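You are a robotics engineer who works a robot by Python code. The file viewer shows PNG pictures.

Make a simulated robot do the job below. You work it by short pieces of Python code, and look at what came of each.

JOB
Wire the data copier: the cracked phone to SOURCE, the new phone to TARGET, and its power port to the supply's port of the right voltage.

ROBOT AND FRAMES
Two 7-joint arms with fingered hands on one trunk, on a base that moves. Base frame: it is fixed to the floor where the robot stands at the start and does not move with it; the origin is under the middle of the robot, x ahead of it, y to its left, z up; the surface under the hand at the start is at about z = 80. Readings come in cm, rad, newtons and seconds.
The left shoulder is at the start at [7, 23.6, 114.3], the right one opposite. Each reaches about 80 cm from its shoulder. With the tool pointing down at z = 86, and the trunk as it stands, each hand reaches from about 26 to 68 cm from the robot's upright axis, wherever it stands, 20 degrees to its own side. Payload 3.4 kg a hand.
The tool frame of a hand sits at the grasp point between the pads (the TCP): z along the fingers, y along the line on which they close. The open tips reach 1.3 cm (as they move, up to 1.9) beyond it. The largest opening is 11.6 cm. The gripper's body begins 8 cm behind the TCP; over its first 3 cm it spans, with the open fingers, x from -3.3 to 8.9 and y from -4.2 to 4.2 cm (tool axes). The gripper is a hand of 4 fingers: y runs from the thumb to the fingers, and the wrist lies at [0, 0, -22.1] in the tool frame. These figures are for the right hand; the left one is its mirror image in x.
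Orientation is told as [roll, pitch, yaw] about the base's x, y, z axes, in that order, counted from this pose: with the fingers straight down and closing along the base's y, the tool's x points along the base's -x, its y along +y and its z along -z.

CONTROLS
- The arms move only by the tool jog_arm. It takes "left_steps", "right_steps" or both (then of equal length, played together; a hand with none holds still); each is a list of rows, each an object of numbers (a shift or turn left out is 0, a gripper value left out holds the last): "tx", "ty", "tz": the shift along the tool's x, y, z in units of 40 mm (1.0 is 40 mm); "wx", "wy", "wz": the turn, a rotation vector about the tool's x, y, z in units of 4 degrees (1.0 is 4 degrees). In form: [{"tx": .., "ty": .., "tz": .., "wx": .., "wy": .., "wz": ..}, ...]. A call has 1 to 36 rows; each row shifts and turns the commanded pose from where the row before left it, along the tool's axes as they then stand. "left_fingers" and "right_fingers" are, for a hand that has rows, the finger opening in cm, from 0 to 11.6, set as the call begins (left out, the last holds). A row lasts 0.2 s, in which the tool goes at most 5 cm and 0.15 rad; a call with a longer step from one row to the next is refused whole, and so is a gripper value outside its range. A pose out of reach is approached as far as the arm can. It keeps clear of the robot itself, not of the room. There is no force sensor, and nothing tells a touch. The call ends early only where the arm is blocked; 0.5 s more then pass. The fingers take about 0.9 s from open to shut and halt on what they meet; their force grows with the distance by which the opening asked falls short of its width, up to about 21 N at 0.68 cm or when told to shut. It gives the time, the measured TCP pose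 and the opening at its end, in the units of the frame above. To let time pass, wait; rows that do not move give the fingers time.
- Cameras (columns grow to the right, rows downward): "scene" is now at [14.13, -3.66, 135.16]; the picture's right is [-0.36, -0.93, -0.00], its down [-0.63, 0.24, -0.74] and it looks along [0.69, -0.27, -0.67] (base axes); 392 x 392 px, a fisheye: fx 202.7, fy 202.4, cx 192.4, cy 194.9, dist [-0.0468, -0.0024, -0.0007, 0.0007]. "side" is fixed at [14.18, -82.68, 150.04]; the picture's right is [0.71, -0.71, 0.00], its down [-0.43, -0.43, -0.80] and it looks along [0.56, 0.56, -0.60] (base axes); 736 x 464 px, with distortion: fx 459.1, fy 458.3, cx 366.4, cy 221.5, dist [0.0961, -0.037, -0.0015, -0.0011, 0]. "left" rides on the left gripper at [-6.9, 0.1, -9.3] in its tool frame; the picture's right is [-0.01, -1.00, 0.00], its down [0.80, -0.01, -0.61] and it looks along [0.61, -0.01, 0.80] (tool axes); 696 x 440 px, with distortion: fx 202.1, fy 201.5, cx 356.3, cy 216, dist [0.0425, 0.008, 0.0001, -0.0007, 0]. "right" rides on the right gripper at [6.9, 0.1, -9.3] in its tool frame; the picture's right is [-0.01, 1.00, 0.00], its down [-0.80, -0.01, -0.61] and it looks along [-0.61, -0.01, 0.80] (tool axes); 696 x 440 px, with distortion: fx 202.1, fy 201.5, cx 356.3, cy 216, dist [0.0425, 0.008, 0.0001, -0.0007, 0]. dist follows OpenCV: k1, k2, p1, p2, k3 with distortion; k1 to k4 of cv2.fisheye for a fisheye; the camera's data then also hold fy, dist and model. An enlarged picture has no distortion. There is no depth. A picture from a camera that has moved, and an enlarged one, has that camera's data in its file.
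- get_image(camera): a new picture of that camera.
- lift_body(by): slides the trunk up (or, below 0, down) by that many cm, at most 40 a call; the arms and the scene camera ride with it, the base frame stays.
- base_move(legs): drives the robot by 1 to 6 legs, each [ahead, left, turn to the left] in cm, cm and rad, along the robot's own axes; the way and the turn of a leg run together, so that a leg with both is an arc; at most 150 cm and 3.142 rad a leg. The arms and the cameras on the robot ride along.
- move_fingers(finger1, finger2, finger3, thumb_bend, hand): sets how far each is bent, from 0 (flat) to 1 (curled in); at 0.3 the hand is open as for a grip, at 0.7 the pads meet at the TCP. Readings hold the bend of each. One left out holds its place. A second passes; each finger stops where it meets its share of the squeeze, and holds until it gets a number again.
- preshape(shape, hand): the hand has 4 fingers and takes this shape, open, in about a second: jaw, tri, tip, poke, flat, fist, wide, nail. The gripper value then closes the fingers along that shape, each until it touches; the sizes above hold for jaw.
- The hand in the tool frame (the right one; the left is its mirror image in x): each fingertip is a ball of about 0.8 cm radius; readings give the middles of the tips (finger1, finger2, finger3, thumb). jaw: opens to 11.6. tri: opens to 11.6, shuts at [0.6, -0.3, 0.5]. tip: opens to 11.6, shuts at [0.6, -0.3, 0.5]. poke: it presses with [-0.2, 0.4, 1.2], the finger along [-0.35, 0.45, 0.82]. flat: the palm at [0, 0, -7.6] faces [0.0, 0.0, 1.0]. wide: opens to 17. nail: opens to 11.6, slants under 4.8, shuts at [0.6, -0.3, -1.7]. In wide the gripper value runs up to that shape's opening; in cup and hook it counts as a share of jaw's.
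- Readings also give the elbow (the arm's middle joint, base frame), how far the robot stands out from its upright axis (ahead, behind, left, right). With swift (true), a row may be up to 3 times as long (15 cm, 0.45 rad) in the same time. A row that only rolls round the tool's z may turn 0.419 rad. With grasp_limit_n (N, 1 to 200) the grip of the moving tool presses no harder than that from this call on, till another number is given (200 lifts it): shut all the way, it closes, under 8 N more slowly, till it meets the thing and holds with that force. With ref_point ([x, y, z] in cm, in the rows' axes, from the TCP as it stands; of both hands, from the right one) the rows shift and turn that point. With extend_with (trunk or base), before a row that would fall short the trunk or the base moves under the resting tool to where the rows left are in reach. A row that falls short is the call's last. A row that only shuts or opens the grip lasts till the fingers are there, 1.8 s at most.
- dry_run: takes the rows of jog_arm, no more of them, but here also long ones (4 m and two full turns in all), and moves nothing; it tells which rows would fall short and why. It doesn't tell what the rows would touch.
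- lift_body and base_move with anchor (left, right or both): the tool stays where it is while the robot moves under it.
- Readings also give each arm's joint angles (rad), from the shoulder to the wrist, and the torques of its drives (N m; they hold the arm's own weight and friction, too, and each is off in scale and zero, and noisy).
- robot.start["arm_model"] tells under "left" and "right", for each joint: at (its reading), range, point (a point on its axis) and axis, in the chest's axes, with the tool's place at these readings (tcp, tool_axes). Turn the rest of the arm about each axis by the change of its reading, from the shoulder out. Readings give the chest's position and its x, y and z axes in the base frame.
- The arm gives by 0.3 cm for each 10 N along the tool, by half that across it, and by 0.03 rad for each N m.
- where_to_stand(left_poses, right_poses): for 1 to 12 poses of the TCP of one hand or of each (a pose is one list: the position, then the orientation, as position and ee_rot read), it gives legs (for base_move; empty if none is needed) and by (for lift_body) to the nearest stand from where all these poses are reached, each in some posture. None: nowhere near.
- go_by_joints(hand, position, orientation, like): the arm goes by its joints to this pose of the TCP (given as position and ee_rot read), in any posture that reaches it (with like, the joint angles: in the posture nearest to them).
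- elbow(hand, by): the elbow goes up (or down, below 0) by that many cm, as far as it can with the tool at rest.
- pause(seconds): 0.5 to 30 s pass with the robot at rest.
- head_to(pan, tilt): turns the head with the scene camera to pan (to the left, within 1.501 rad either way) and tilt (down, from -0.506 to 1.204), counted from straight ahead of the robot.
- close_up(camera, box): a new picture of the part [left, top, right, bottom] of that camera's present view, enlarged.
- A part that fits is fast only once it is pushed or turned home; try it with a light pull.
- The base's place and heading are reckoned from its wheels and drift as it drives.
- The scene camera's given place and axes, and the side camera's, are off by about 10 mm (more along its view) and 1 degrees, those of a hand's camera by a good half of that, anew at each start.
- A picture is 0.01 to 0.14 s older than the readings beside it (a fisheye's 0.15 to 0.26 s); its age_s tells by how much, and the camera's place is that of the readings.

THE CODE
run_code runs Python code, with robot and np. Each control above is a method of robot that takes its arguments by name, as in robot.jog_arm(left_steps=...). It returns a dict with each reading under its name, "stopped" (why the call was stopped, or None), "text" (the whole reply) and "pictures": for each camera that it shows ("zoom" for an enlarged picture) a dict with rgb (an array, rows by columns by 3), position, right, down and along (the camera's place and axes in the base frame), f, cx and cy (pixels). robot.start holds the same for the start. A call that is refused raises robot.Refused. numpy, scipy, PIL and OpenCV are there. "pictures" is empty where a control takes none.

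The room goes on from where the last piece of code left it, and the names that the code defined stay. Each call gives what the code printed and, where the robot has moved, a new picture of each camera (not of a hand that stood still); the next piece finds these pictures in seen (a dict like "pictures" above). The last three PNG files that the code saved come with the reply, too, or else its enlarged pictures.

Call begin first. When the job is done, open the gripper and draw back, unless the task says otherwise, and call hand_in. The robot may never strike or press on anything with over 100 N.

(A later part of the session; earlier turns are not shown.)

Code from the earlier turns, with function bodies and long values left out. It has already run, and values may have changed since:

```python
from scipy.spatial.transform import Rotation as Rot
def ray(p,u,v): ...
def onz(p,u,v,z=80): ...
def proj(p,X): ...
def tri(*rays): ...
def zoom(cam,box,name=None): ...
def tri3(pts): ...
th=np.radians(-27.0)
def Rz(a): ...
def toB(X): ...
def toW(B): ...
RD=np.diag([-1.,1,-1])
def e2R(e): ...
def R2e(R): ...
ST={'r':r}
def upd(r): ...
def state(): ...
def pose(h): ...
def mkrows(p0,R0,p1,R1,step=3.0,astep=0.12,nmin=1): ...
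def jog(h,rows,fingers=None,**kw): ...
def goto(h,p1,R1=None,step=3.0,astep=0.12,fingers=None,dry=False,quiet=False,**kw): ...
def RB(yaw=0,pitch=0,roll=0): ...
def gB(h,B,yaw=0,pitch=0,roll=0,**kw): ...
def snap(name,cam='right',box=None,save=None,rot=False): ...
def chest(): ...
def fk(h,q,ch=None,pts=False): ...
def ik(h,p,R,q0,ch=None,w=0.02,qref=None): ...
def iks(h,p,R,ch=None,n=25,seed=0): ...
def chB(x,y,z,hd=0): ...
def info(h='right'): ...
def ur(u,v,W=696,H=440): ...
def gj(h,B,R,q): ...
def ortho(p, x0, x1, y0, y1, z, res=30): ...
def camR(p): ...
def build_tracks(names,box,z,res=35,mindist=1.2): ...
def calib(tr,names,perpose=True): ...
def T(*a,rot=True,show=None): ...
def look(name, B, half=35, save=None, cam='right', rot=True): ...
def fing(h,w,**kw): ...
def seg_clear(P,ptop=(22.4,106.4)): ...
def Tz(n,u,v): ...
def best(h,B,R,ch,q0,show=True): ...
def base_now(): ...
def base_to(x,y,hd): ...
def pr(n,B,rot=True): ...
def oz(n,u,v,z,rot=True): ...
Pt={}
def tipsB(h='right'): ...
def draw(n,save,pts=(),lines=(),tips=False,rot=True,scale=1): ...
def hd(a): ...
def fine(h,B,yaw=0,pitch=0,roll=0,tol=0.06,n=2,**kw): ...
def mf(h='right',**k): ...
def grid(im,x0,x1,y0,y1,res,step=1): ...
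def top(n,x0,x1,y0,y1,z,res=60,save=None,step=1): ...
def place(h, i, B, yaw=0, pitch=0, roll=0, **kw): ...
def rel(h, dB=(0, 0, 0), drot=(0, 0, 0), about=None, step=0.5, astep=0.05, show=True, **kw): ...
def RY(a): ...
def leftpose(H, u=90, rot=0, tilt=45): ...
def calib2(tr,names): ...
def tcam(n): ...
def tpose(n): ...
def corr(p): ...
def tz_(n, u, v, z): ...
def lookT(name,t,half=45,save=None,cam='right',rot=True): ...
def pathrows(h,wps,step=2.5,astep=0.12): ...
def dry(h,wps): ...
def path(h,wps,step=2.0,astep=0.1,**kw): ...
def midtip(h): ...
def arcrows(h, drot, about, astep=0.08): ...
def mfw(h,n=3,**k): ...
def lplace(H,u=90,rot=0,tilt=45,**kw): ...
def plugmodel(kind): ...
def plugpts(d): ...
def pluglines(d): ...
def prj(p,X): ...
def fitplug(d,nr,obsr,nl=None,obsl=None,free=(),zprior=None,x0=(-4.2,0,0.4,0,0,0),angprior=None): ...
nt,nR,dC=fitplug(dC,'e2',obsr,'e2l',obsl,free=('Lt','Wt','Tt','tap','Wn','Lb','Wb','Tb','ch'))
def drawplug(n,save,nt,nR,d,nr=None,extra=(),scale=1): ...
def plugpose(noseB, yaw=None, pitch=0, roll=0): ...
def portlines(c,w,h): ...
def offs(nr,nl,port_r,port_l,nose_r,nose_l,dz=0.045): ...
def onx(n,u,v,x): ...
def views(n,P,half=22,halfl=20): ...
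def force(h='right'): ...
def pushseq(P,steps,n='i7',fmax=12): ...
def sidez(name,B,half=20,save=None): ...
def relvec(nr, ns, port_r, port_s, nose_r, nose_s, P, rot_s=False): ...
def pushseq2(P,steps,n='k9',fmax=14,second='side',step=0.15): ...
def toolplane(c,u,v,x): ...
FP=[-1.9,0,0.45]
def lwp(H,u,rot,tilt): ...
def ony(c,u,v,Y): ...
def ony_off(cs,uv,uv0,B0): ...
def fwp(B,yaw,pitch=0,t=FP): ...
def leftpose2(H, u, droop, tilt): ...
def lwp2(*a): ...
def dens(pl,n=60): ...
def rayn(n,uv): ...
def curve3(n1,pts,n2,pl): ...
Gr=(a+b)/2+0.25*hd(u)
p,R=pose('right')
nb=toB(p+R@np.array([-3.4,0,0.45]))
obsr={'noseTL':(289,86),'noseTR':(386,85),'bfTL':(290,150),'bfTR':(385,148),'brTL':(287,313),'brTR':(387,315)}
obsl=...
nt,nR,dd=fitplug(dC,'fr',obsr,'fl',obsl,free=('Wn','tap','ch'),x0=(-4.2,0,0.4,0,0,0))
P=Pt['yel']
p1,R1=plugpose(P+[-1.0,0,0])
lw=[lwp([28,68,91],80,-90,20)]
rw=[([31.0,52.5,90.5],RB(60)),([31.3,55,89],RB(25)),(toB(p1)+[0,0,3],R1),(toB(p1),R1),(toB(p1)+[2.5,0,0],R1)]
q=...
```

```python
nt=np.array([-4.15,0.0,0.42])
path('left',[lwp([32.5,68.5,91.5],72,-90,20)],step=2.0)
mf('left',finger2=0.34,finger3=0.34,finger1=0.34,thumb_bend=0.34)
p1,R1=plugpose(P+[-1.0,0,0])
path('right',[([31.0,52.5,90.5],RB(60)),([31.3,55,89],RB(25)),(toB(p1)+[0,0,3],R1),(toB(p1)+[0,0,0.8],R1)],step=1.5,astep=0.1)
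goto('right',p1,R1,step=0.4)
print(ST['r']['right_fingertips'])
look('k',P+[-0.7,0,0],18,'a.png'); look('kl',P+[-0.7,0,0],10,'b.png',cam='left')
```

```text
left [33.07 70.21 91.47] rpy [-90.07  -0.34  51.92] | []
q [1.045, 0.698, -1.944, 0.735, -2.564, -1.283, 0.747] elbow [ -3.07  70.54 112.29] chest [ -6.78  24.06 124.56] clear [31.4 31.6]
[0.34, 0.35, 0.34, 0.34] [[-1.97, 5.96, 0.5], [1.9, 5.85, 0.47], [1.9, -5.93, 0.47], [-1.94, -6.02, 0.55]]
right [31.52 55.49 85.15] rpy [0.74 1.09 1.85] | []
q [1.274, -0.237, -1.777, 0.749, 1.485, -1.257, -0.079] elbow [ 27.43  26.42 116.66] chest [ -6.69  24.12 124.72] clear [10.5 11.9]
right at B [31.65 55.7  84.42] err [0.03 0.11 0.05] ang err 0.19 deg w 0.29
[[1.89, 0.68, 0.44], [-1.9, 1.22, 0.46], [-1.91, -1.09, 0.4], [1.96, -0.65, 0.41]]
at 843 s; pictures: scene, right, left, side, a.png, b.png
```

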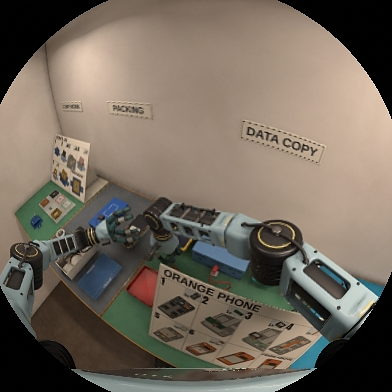

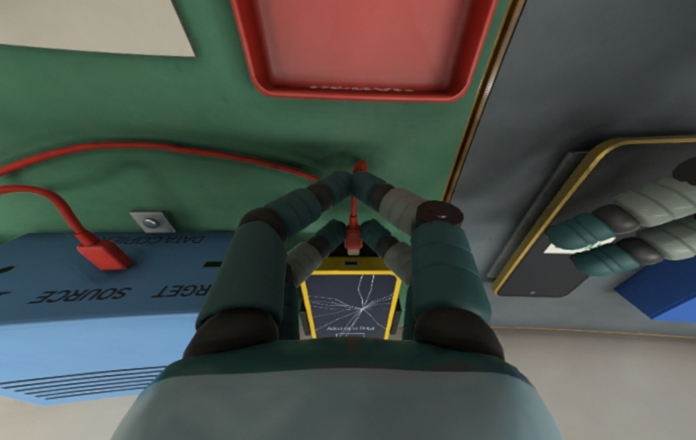

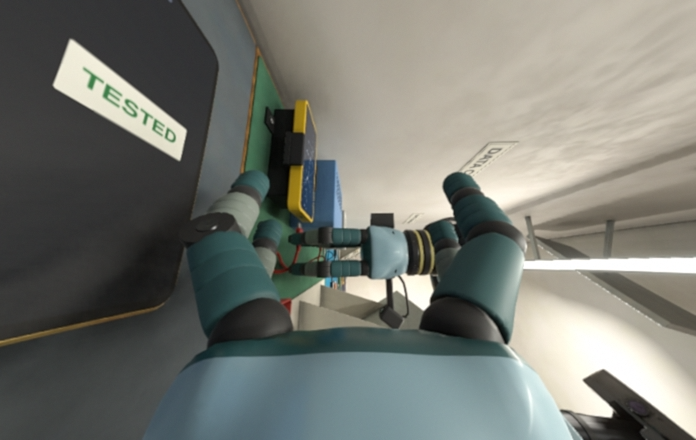

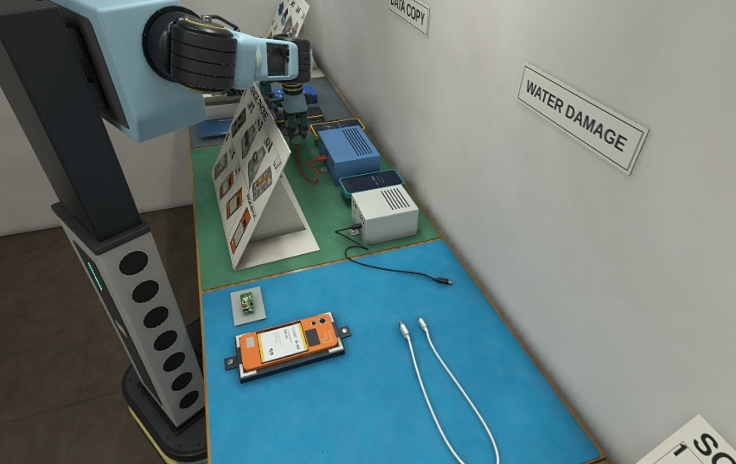

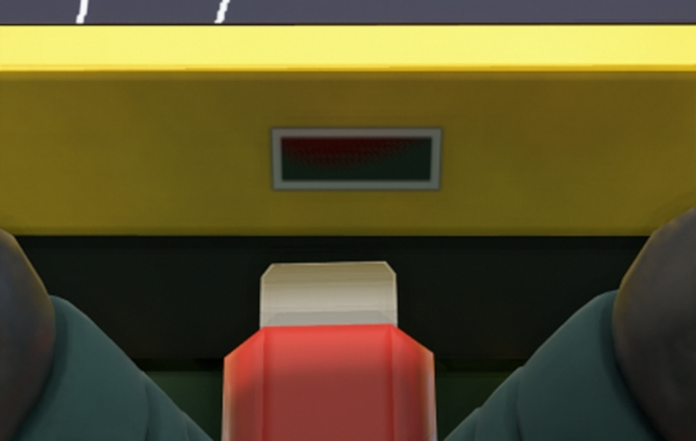

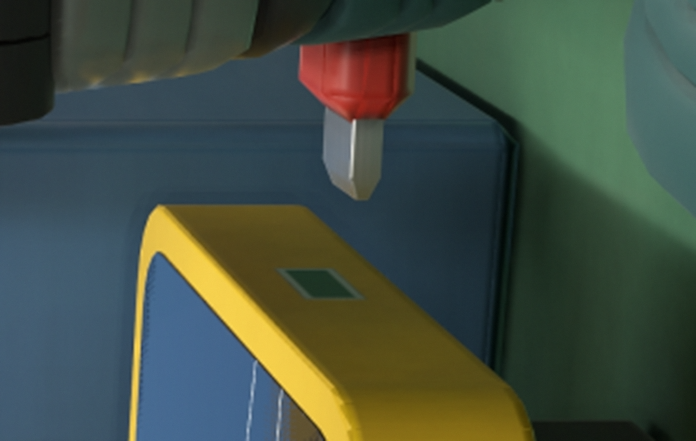

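```python
d=offs('k','kl',(356.5,159),(321,284),(329,262.5),(345,190.5))
rel('right',d-[0.33,0,0],[1.5,0,0],about=nt,step=0.2)
look('k',P+[-0.3,0,0],16,'a.png'); look('kl',P+[-0.4,0,0],8,'b.png',cam='left')
```

```text
port [36.65 55.66 83.99] [0.07 0.07]
nose top edge [35.8  55.83 83.9 ] [0.07 0.07]
port - nose [ 0.85 -0.16  0.14]
right [32.16 55.61 84.48] rpy [2.12 1.09 1.68] w 0.29
at 844 s; pictures: scene, right, side, a.png, b.png
```

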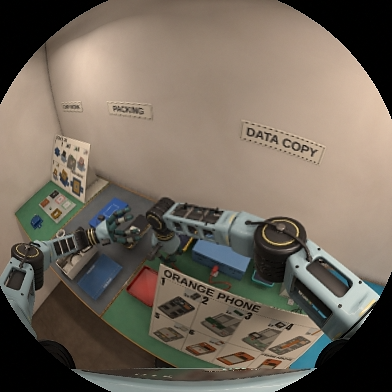

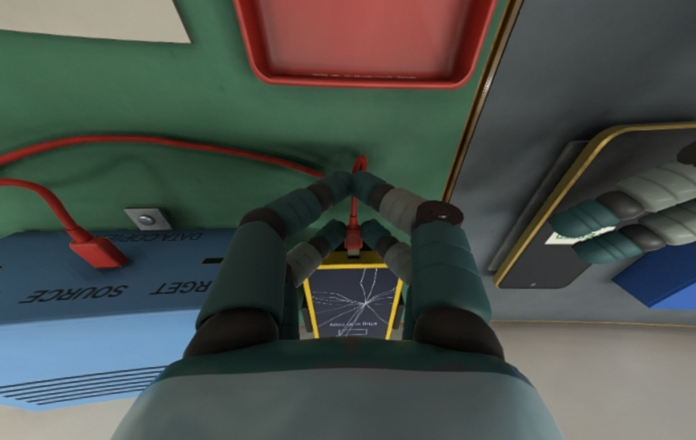

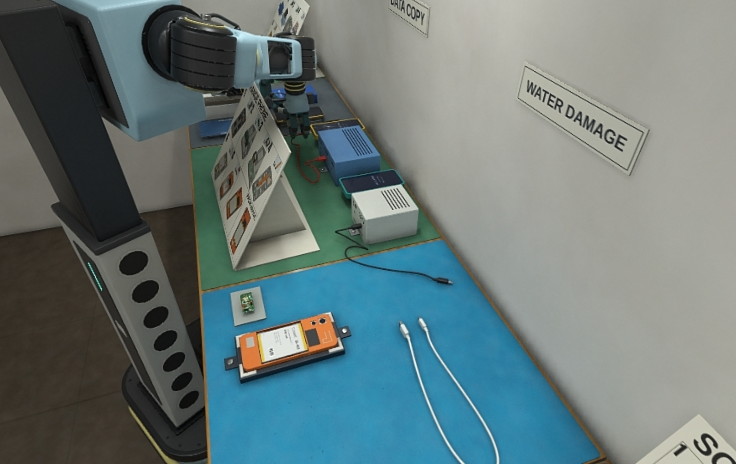

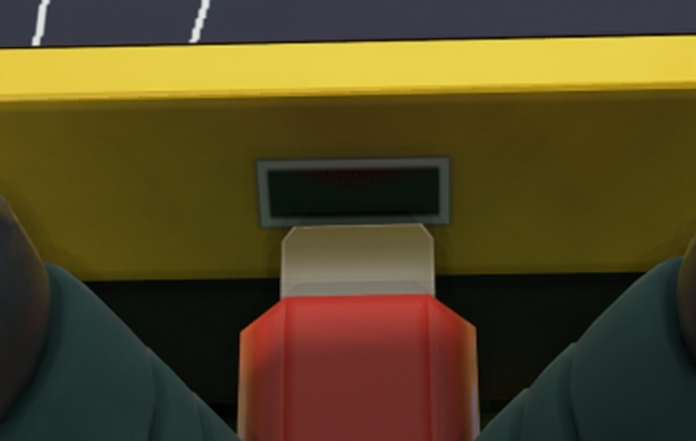

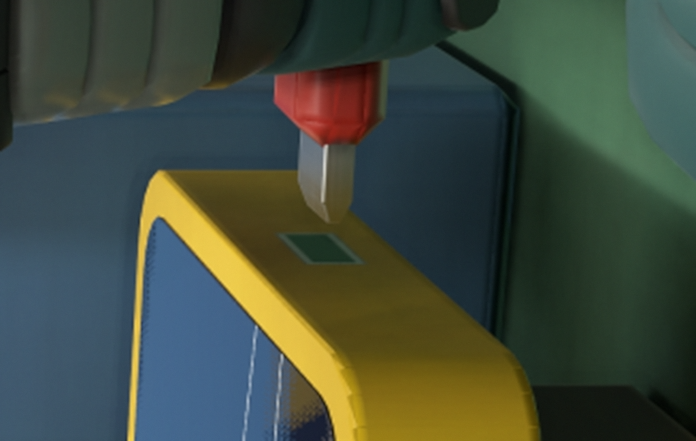

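```python
d=offs('k','kl',(355,192),(321,248.5),(357.5,225),(317.5,213))
rel('right',d+[0.15,0,0],step=0.15)
print(force())
look('k',P+[-0.3,0,0],16,'a.png'); look('kl',P+[-0.4,0,0],8,'b.png',cam='left')
```

```text
port [36.65 55.68 84.02] [0.05 0.05]
nose top edge [36.34 55.66 84.07] [0.06 0.06]
port - nose [0.31 0.02 0.  ]
right [32.66 55.49 84.42] rpy [2.12 1.09 1.68] w 0.29
[ 1.46 -0.17]
at 845 s; pictures: scene, right, side, a.png, b.png
```

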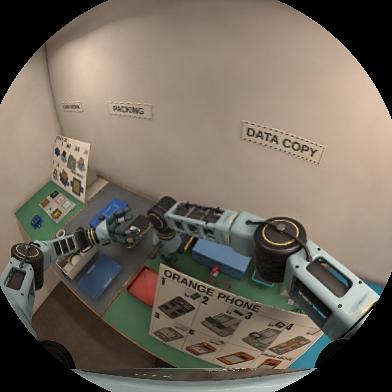

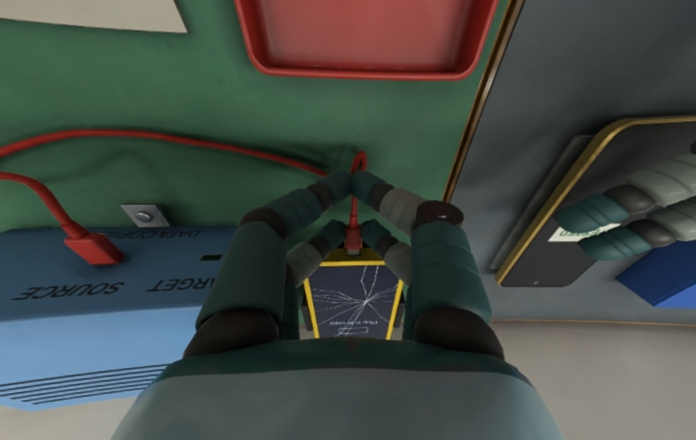

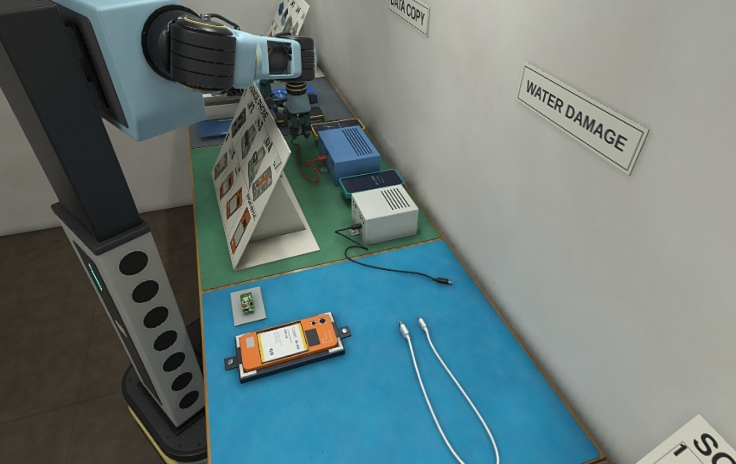

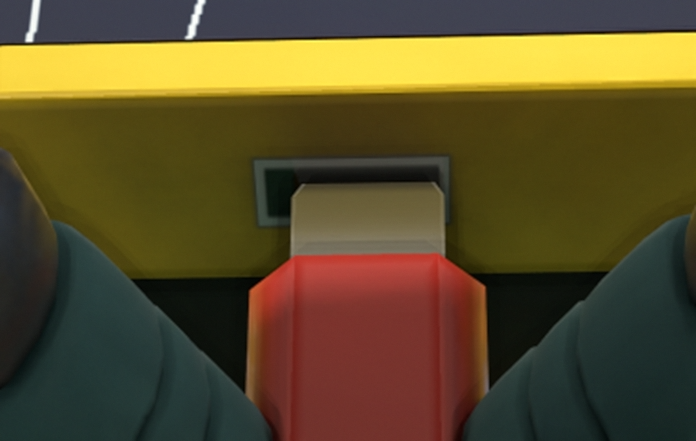

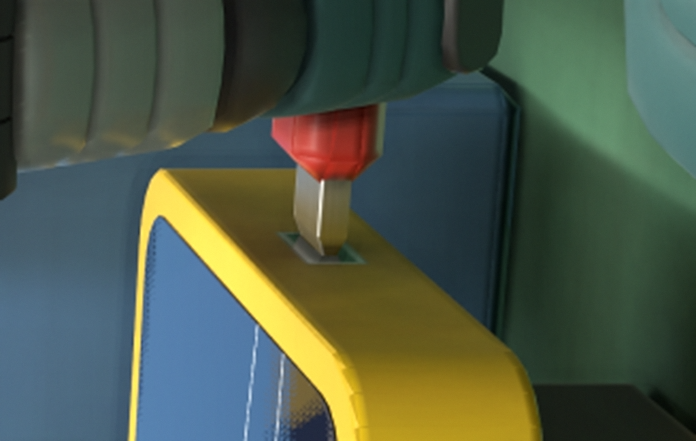

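```python
pushseq2(P,[[0.0,0.1,0],[0.22,0.02,0]],fmax=13,second='left')
```

```text
[0.  0.1 0. ] tcp [32.66 55.52 84.43] F [ 1.66 -0.1 ] [[-1.9, 1.22, 0.46], [-1.91, -1.09, 0.4]]
[0.22 0.02 0.  ] tcp [32.76 55.7  84.47] F [2.79 0.49] [[-1.9, 1.22, 0.46], [-1.91, -1.09, 0.4]]
at 846 s; pictures: scene, side, a.png
```

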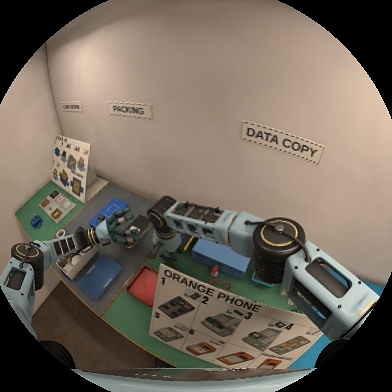

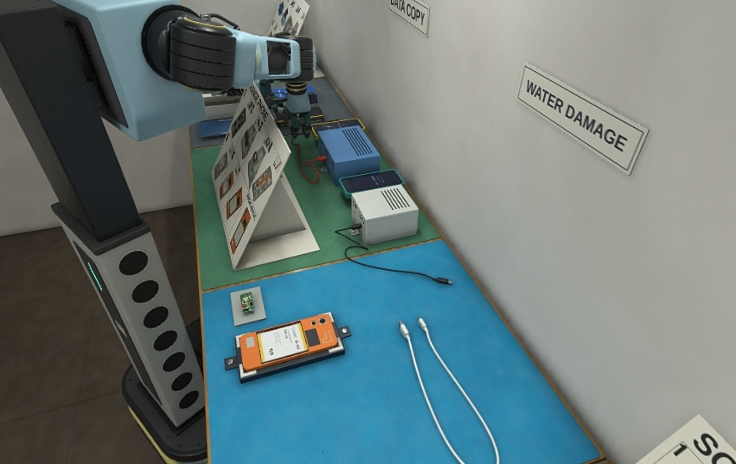

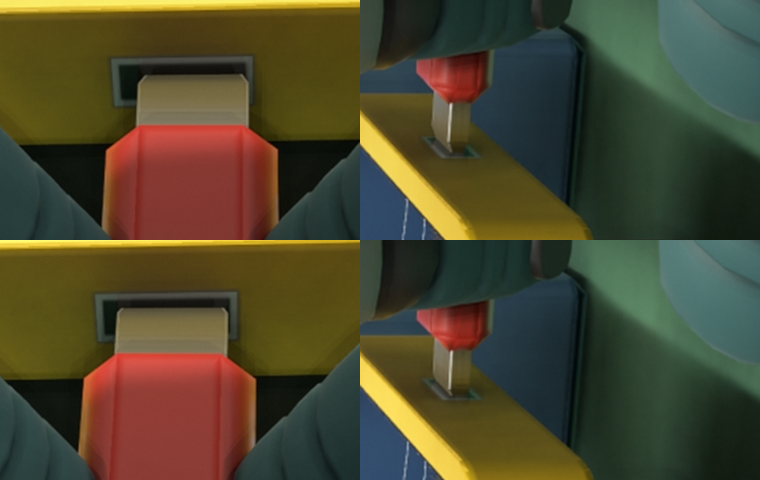

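```python
fing('right',0,grasp_limit_n=200)
pushseq2(P,[[0.35,0,0],[0.35,0,0],[0.3,0,0]],fmax=12,second='left')
```

```text
tip w 0.3 bend [0.72, 0.68, 0.68, 0.73] tips [[1.87, 0.48, 0.3], [-1.88, 1.05, 0.39], [-1.91, -1.09, 0.4], [1.88, -0.52, 0.36]]
[0.35 0.   0.  ] tcp [32.86 55.58 84.48] F [6.26 0.79] [[-1.88, 1.05, 0.39], [-1.91, -1.09, 0.4]]
[0.35 0.   0.  ] tcp [33.02 55.74 84.54] F [10.68  1.27] [[-1.88, 1.05, 0.39], [-1.91, -1.09, 0.4]]
[0.3 0.  0. ] tcp [33.36 55.72 84.47] F [10.39  1.03] [[-1.88, 1.05, 0.39], [-1.91, -1.09, 0.4]]
at 849 s; pictures: scene, right, side, a.png
```

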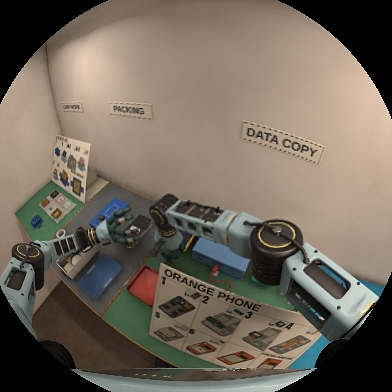

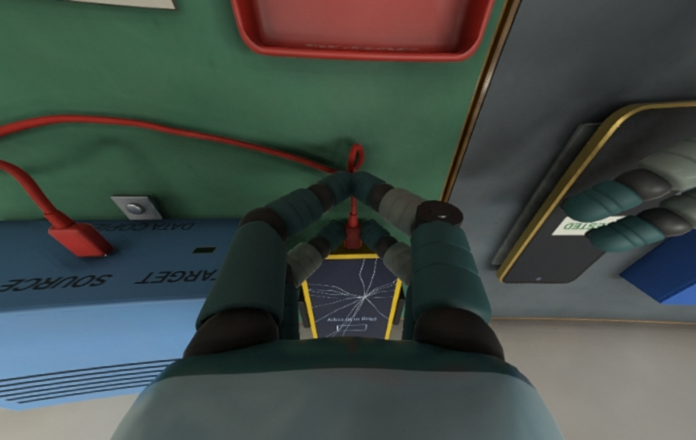

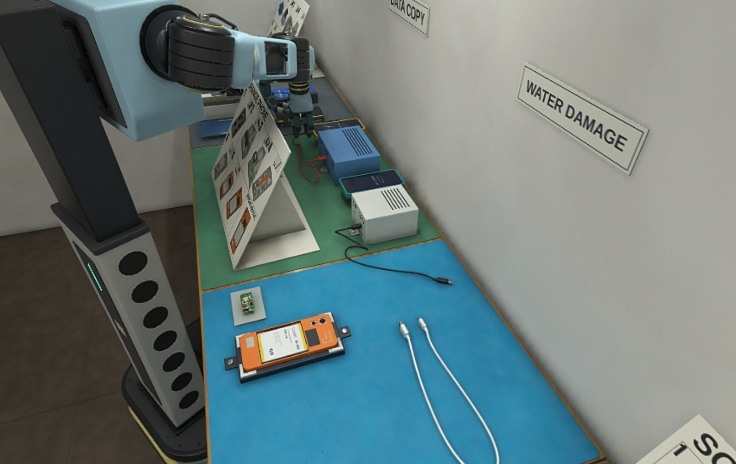

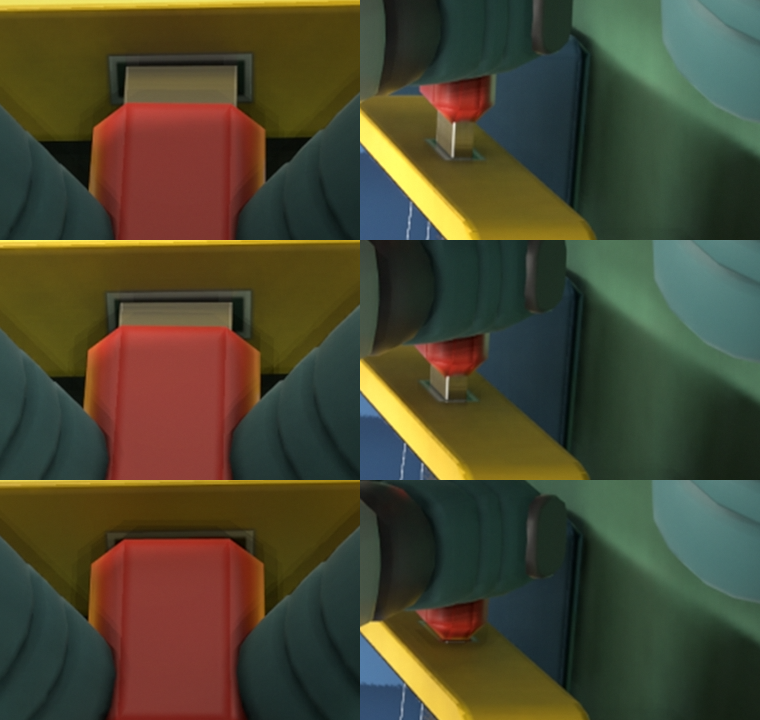

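```python
pushseq2(P,[[0.25,-0.03,0],[-1.1,-0.03,0],[0.95,0,0],[-0.75,0,0]],fmax=18,second='left')
```

```text
[ 0.25 -0.03  0.  ] tcp [33.41 55.73 84.49] F [14.01  2.51] [[-1.88, 1.05, 0.39], [-1.91, -1.09, 0.4]]
[-1.1  -0.03  0.  ] tcp [33.26 55.62 84.36] F [-3.08 -2.41] [[-1.85, 1.19, 0.41], [-1.91, -1.09, 0.4]]
[0.95 0.   0.  ] tcp [33.36 55.7  84.49] F [11.29  1.63] [[-1.82, 1.11, 0.37], [-1.91, -1.09, 0.4]]
[-0.75  0.    0.  ] tcp [33.25 55.57 84.39] F [-0.28 -1.04] [[-1.98, 1.16, 0.43], [-1.91, -1.09, 0.4]]
at 855 s; pictures: scene, side, a.png
```

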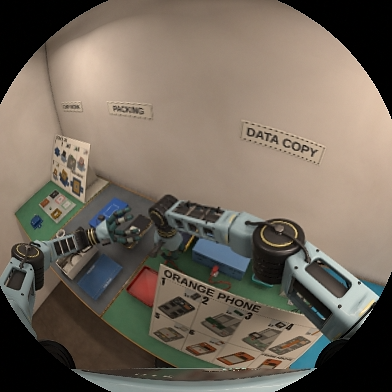

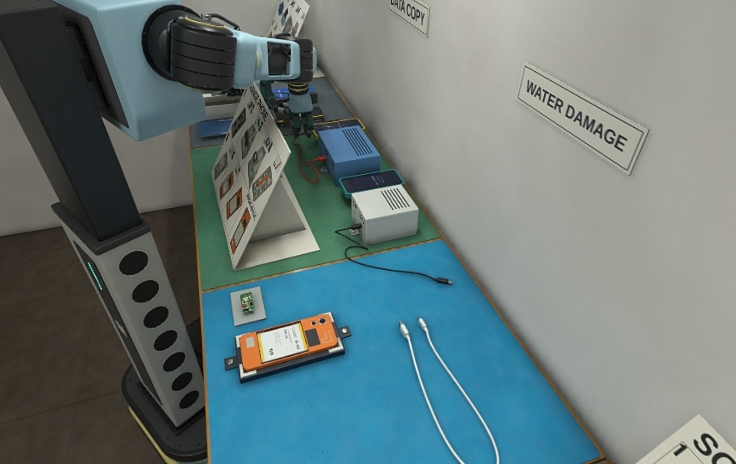

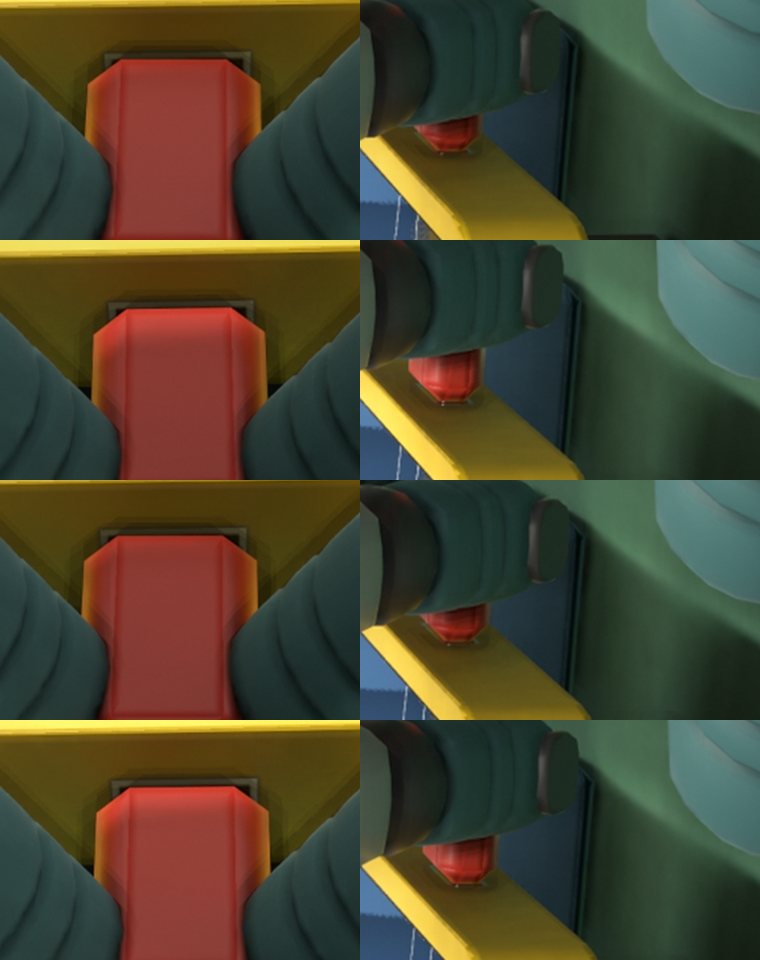

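```python
fing('right',2.8)
rel('right',[-0.4,0,1.0],step=0.4)
rel('right',[0,0,5],step=1.0)
look('k',P+[-2,0,0],40,'a.png'); look('kl',P+[-1.5,0,0],12,'b.png',cam='left')
path('right',[([34,46,94],RB(20)),([35,35,95],RB(10))],step=2.0)
snap('ov')
top('ov',22,42,20,62,80.3,res=22,save='c.png',step=2)
```

```text
tip w 2.69 bend [0.61, 0.6, 0.6, 0.61] tips [[1.87, 2.24, 0.55], [-1.88, 2.34, 0.51], [-1.89, -2.32, 0.5], [1.9, -2.25, 0.62]]
right [32.79 55.42 85.48] rpy [2.06 0.92 1.73] w 2.72
right [32.84 55.64 90.29] rpy [1.95 0.97 1.73] w 2.72
right [34.92 34.86 95.05] rpy [ 0.29  0.11 10.1 ] | []
q [1.602, 0.646, -1.827, 1.922, 1.511, -1.332, 0.031] elbow [ 38.03   5.17 124.45] chest [ -6.65  23.95 124.59] clear [17.5 18.3]
at 862 s; pictures: scene, right, side, a.png, b.png, c.png
```

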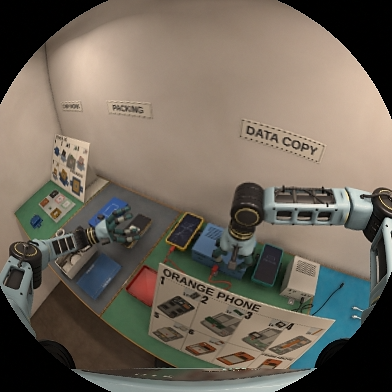

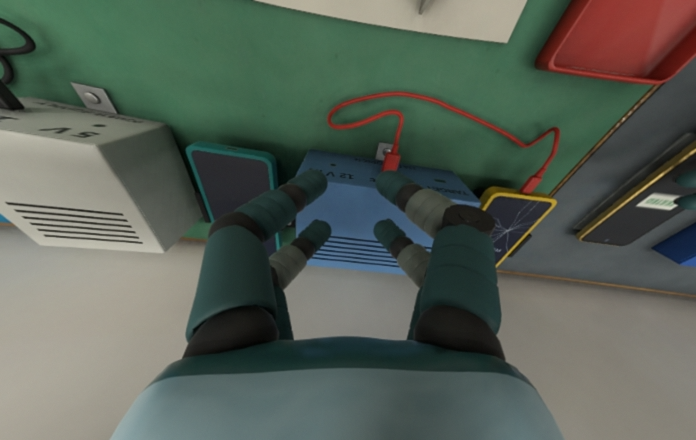

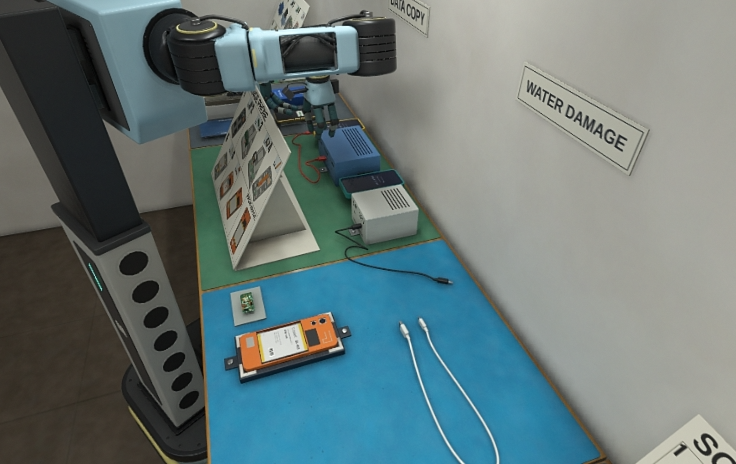

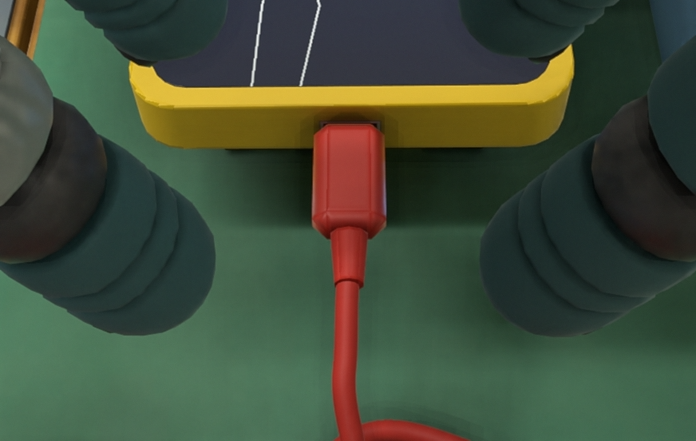

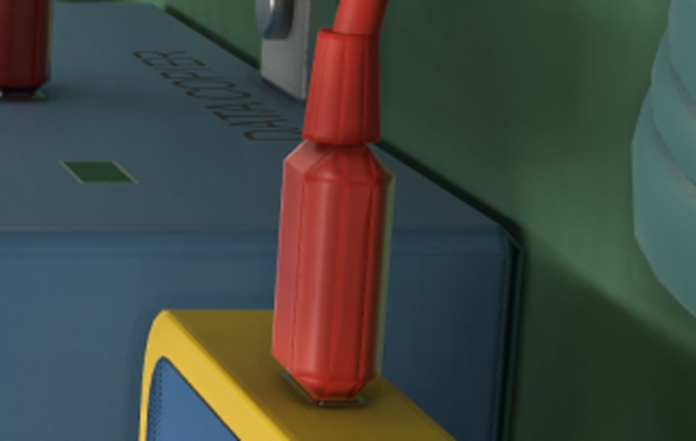

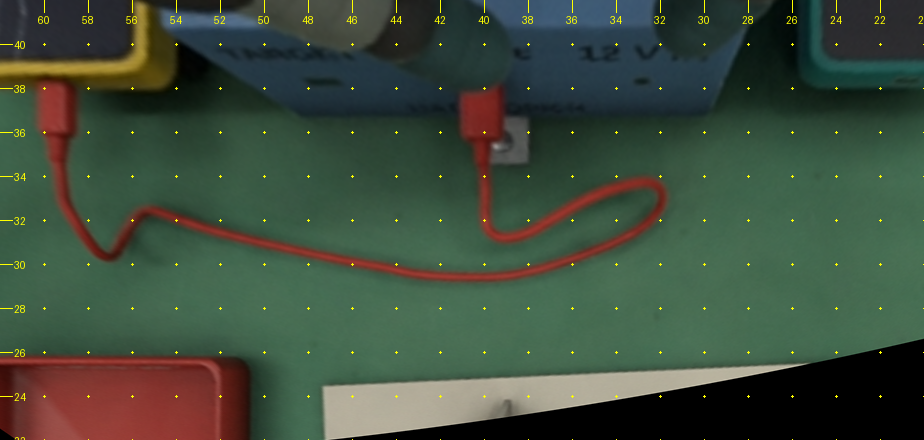

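```python
w=[([37,20,96],RB(35)),([39,0,96],RB(65)),([38,-18,93],RB(90)),([38,-24.5,88],RB(92,2))]
dry('right',w)
path('right',w,step=2.5,astep=0.1)
look('w1',[38,-22.5,80.6],50,'a.png')
top('w1',33,43,-28,-18,81,res=70,save='b.png')
```

```text
right hand would fall short: row 14, 15 (row 14: joint 7 at its end (1 is at the shoulder); short by 0.9 cm and 0.0 rad; another posture of the arm reaches the last pose; with extend_with the robot looks for a place from which the rows are in reach)
right [ 37.9  -20.34  90.87] rpy [-0.06  0.57 90.14] | ['right hand out of reach, approached as far as the arm can: row 26 (row 26: joint 7 at its end (1 is at the shoulder); short by 1.0 cm and 0.0 rad)']
q [1.367, 2.18, -1.847, 1.834, 1.562, -1.112, -3.002] elbow [ 10.73 -21.21 126.65] chest [ -6.68  23.86 124.56] clear [28.4 21.7]
at 868 s; pictures: scene, right, side, a.png, b.png
```

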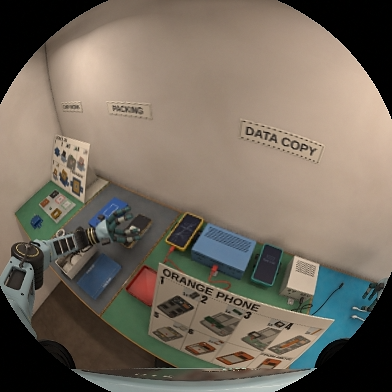

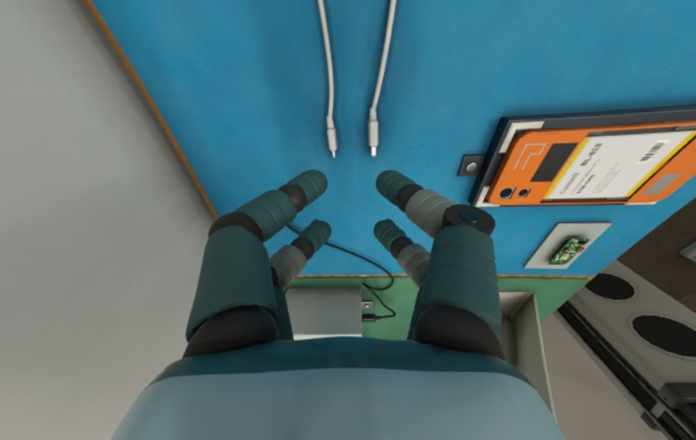

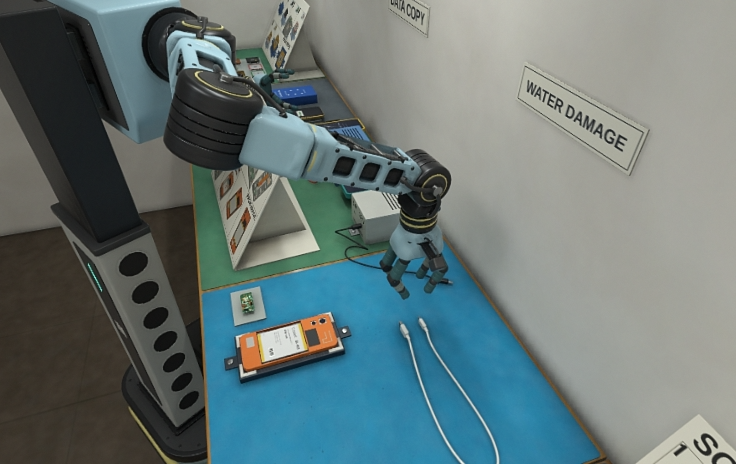

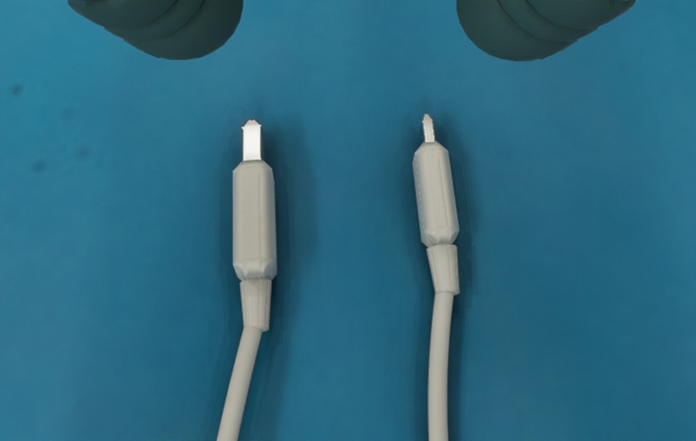

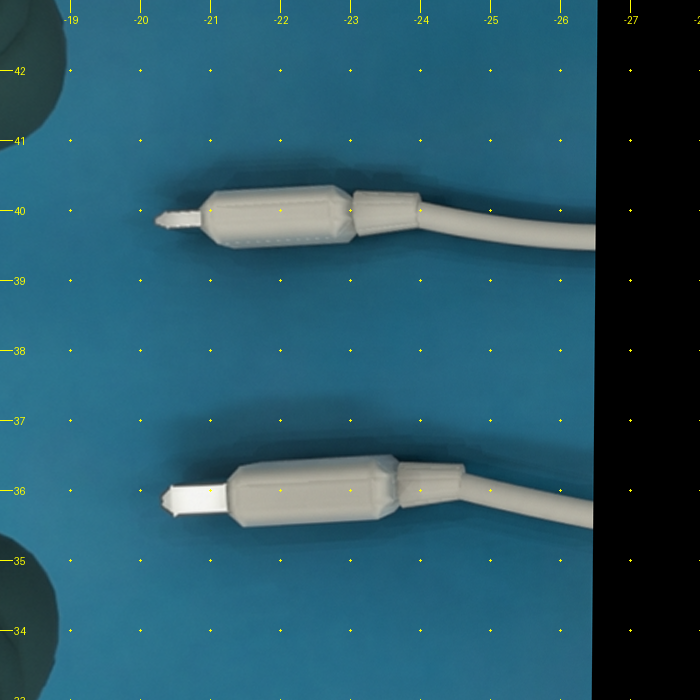

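```python
w=[([38,-20,92],RB(20)),([37,-20.5,91],RB(-50)),fwp([36.0,-22.7,85.5],-87,2.5)]
dry('right',w)
path('right',w,step=2.0,astep=0.12)
fing('right',2.0)
look('w2',[37,-22.5,81],45,'a.png')
top('w2',33,42,-27,-18,81.4,res=70,save='b.png')
```

```text
every row is in reach
right [ 35.98 -20.74  86.22] rpy [  0.     2.52 -86.79] | []
q [1.379, 2.149, -2.019, 1.759, 1.62, -0.953, 0.002] elbow [ 11.   -21.3  126.18] chest [ -6.68  23.84 124.58] clear [28.  21.8]
tip w 1.82 bend [0.65, 0.65, 0.65, 0.64] tips [[1.87, 1.49, 0.38], [-1.96, 1.6, 0.4], [-1.89, -1.64, 0.42], [1.94, -1.73, 0.48]]
at 875 s; pictures: scene, right, side, a.png, b.png
```

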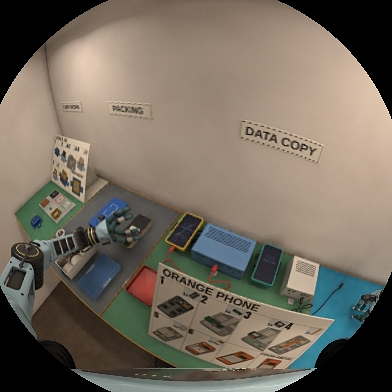

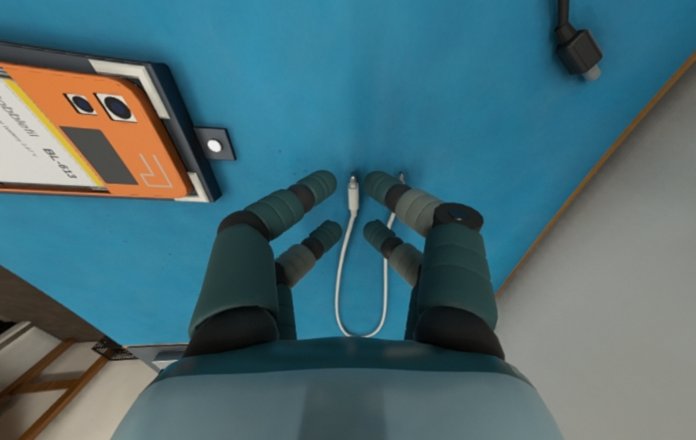

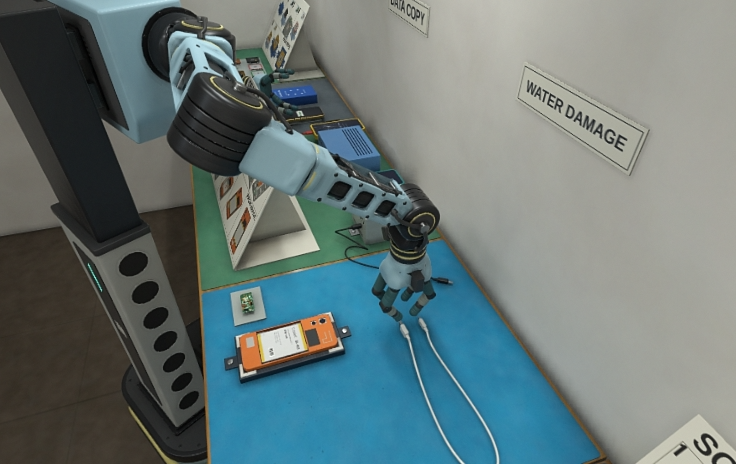

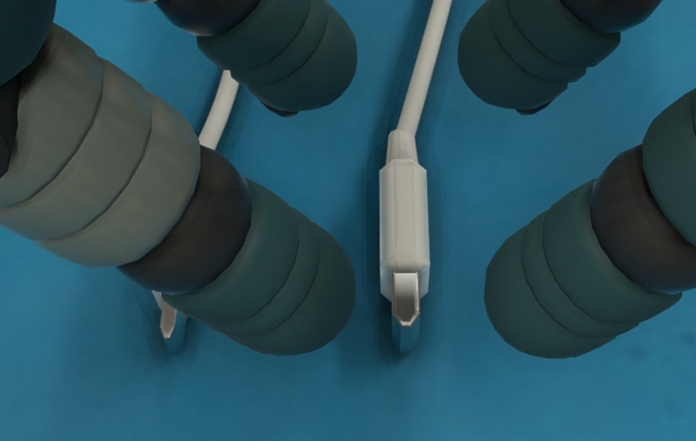

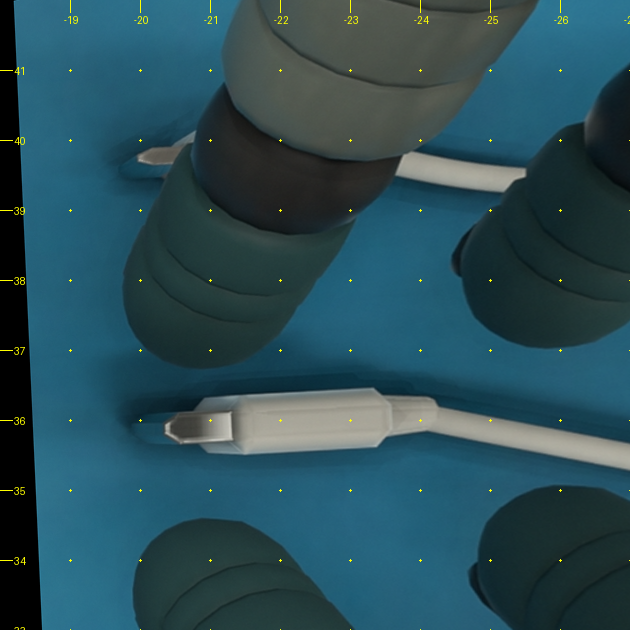

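```python
G=np.array([35.99,-22.6,0])
place('right',FP,G+[0,0,82.5],-87.3,2.5,n=1,step=0.8)
place('right',FP,G+[0,0,80.98],-87.3,2.5,n=0,step=0.4)
print(tipsB('right'),force())
fing('right',0,grasp_limit_n=12)
rel('right',[0,1,3],step=0.6)
print(ST['r']['right_fingertips'])
lookT('x',[-1.5,0,0.6],36,'a.png')
sidez('s',[36,-22,84],22,'c.png')
```

```text
right at [ 35.72 -20.69  82.94] err [-0.19  0.03 -0.09] ang [-0.06  0.51  0.19] None
right at [ 36.15 -20.86  81.65] err [ 0.25 -0.14  0.14] ang [ 0.21 -0.45  0.09] None
[[ 37.95 -18.89  81.27]
 [ 38.02 -22.68  81.11]
 [ 34.43 -22.76  81.05]
 [ 34.28 -19.05  81.23]] [-0.24  0.4 ]
tip w 0.0 bend [0.71, 0.69, 0.69, 0.71] tips [[1.89, 0.6, 0.33], [-1.86, 0.93, 0.46], [-1.97, -1.04, 0.53], [1.87, -0.41, 0.44]]
right [ 36.12 -19.73  84.6 ] rpy [  0.52   2.64 -87.19] w 0.0
[[1.89, 0.6, 0.33], [-1.86, 0.93, 0.46], [-1.97, -1.04, 0.53], [1.9, -0.45, 0.33]]
at 881 s; pictures: scene, right, side, a.png, c.png
```

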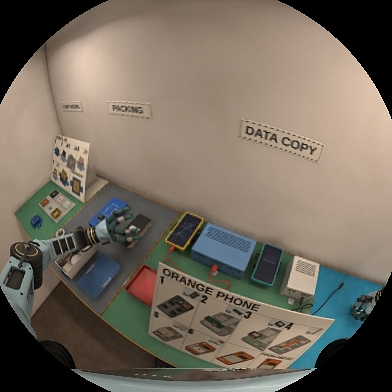

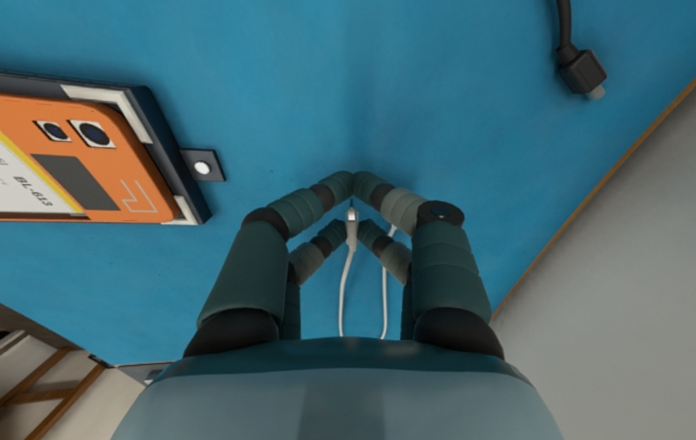

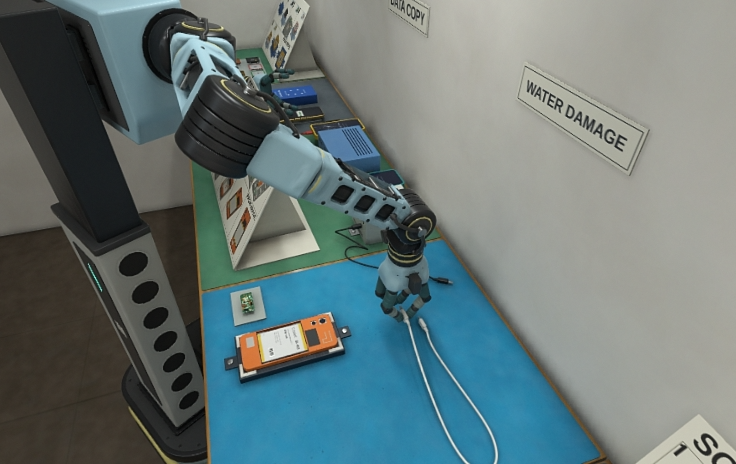

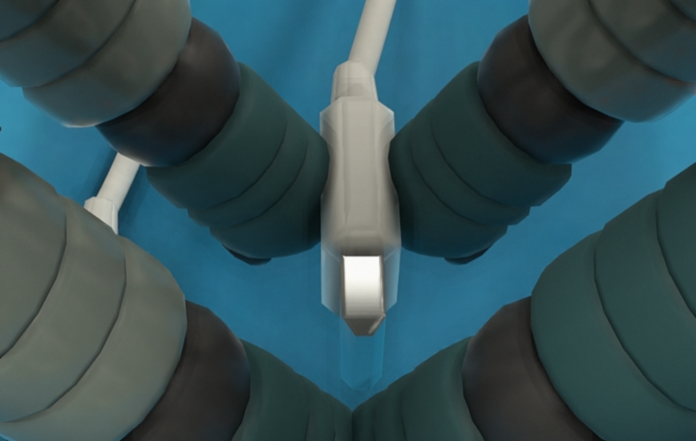

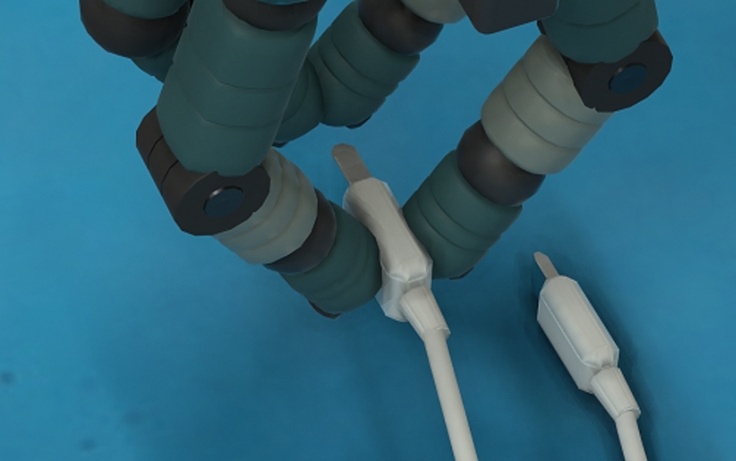

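```python
w=[fwp([34,-10,87.5],-87,2.5),fwp([31.5,2,88.5],-88,2.5)]
w2=[fwp([30.6,15.6,87],-90,2.5)]
dry('right',w+w2)
path('right',w,step=1.5)
sidez('s',[36,-20,81],90,'b.png')
path('right',w2,step=1.5)
sidez('s',[35,-5,81],90,'c.png')
print(ST['r']['right_fingertips'])
```

```text
every row is in reach
right [31.3   4.06 88.94] rpy [ -0.34   2.41 -88.28] | []
q [1.326, 1.916, -1.937, 2.461, 1.162, -1.105, 1.084] elbow [ 17.13 -20.23 124.77] chest [ -6.63  23.83 124.27] clear [10.3 21.2]
right [30.68 17.38 87.72] rpy [  0.23   2.58 -89.83] | []
q [1.36, 1.307, -1.965, 2.386, 1.063, -1.173, 1.679] elbow [ 31.09 -11.71 121.59] chest [ -6.81  23.88 124.79] clear [ 9.1 18.5]
[[1.89, 0.6, 0.33], [-1.86, 0.93, 0.46], [-1.97, -1.04, 0.53], [1.9, -0.45, 0.33]]
at 889 s; pictures: scene, right, side, b.png, c.png
```

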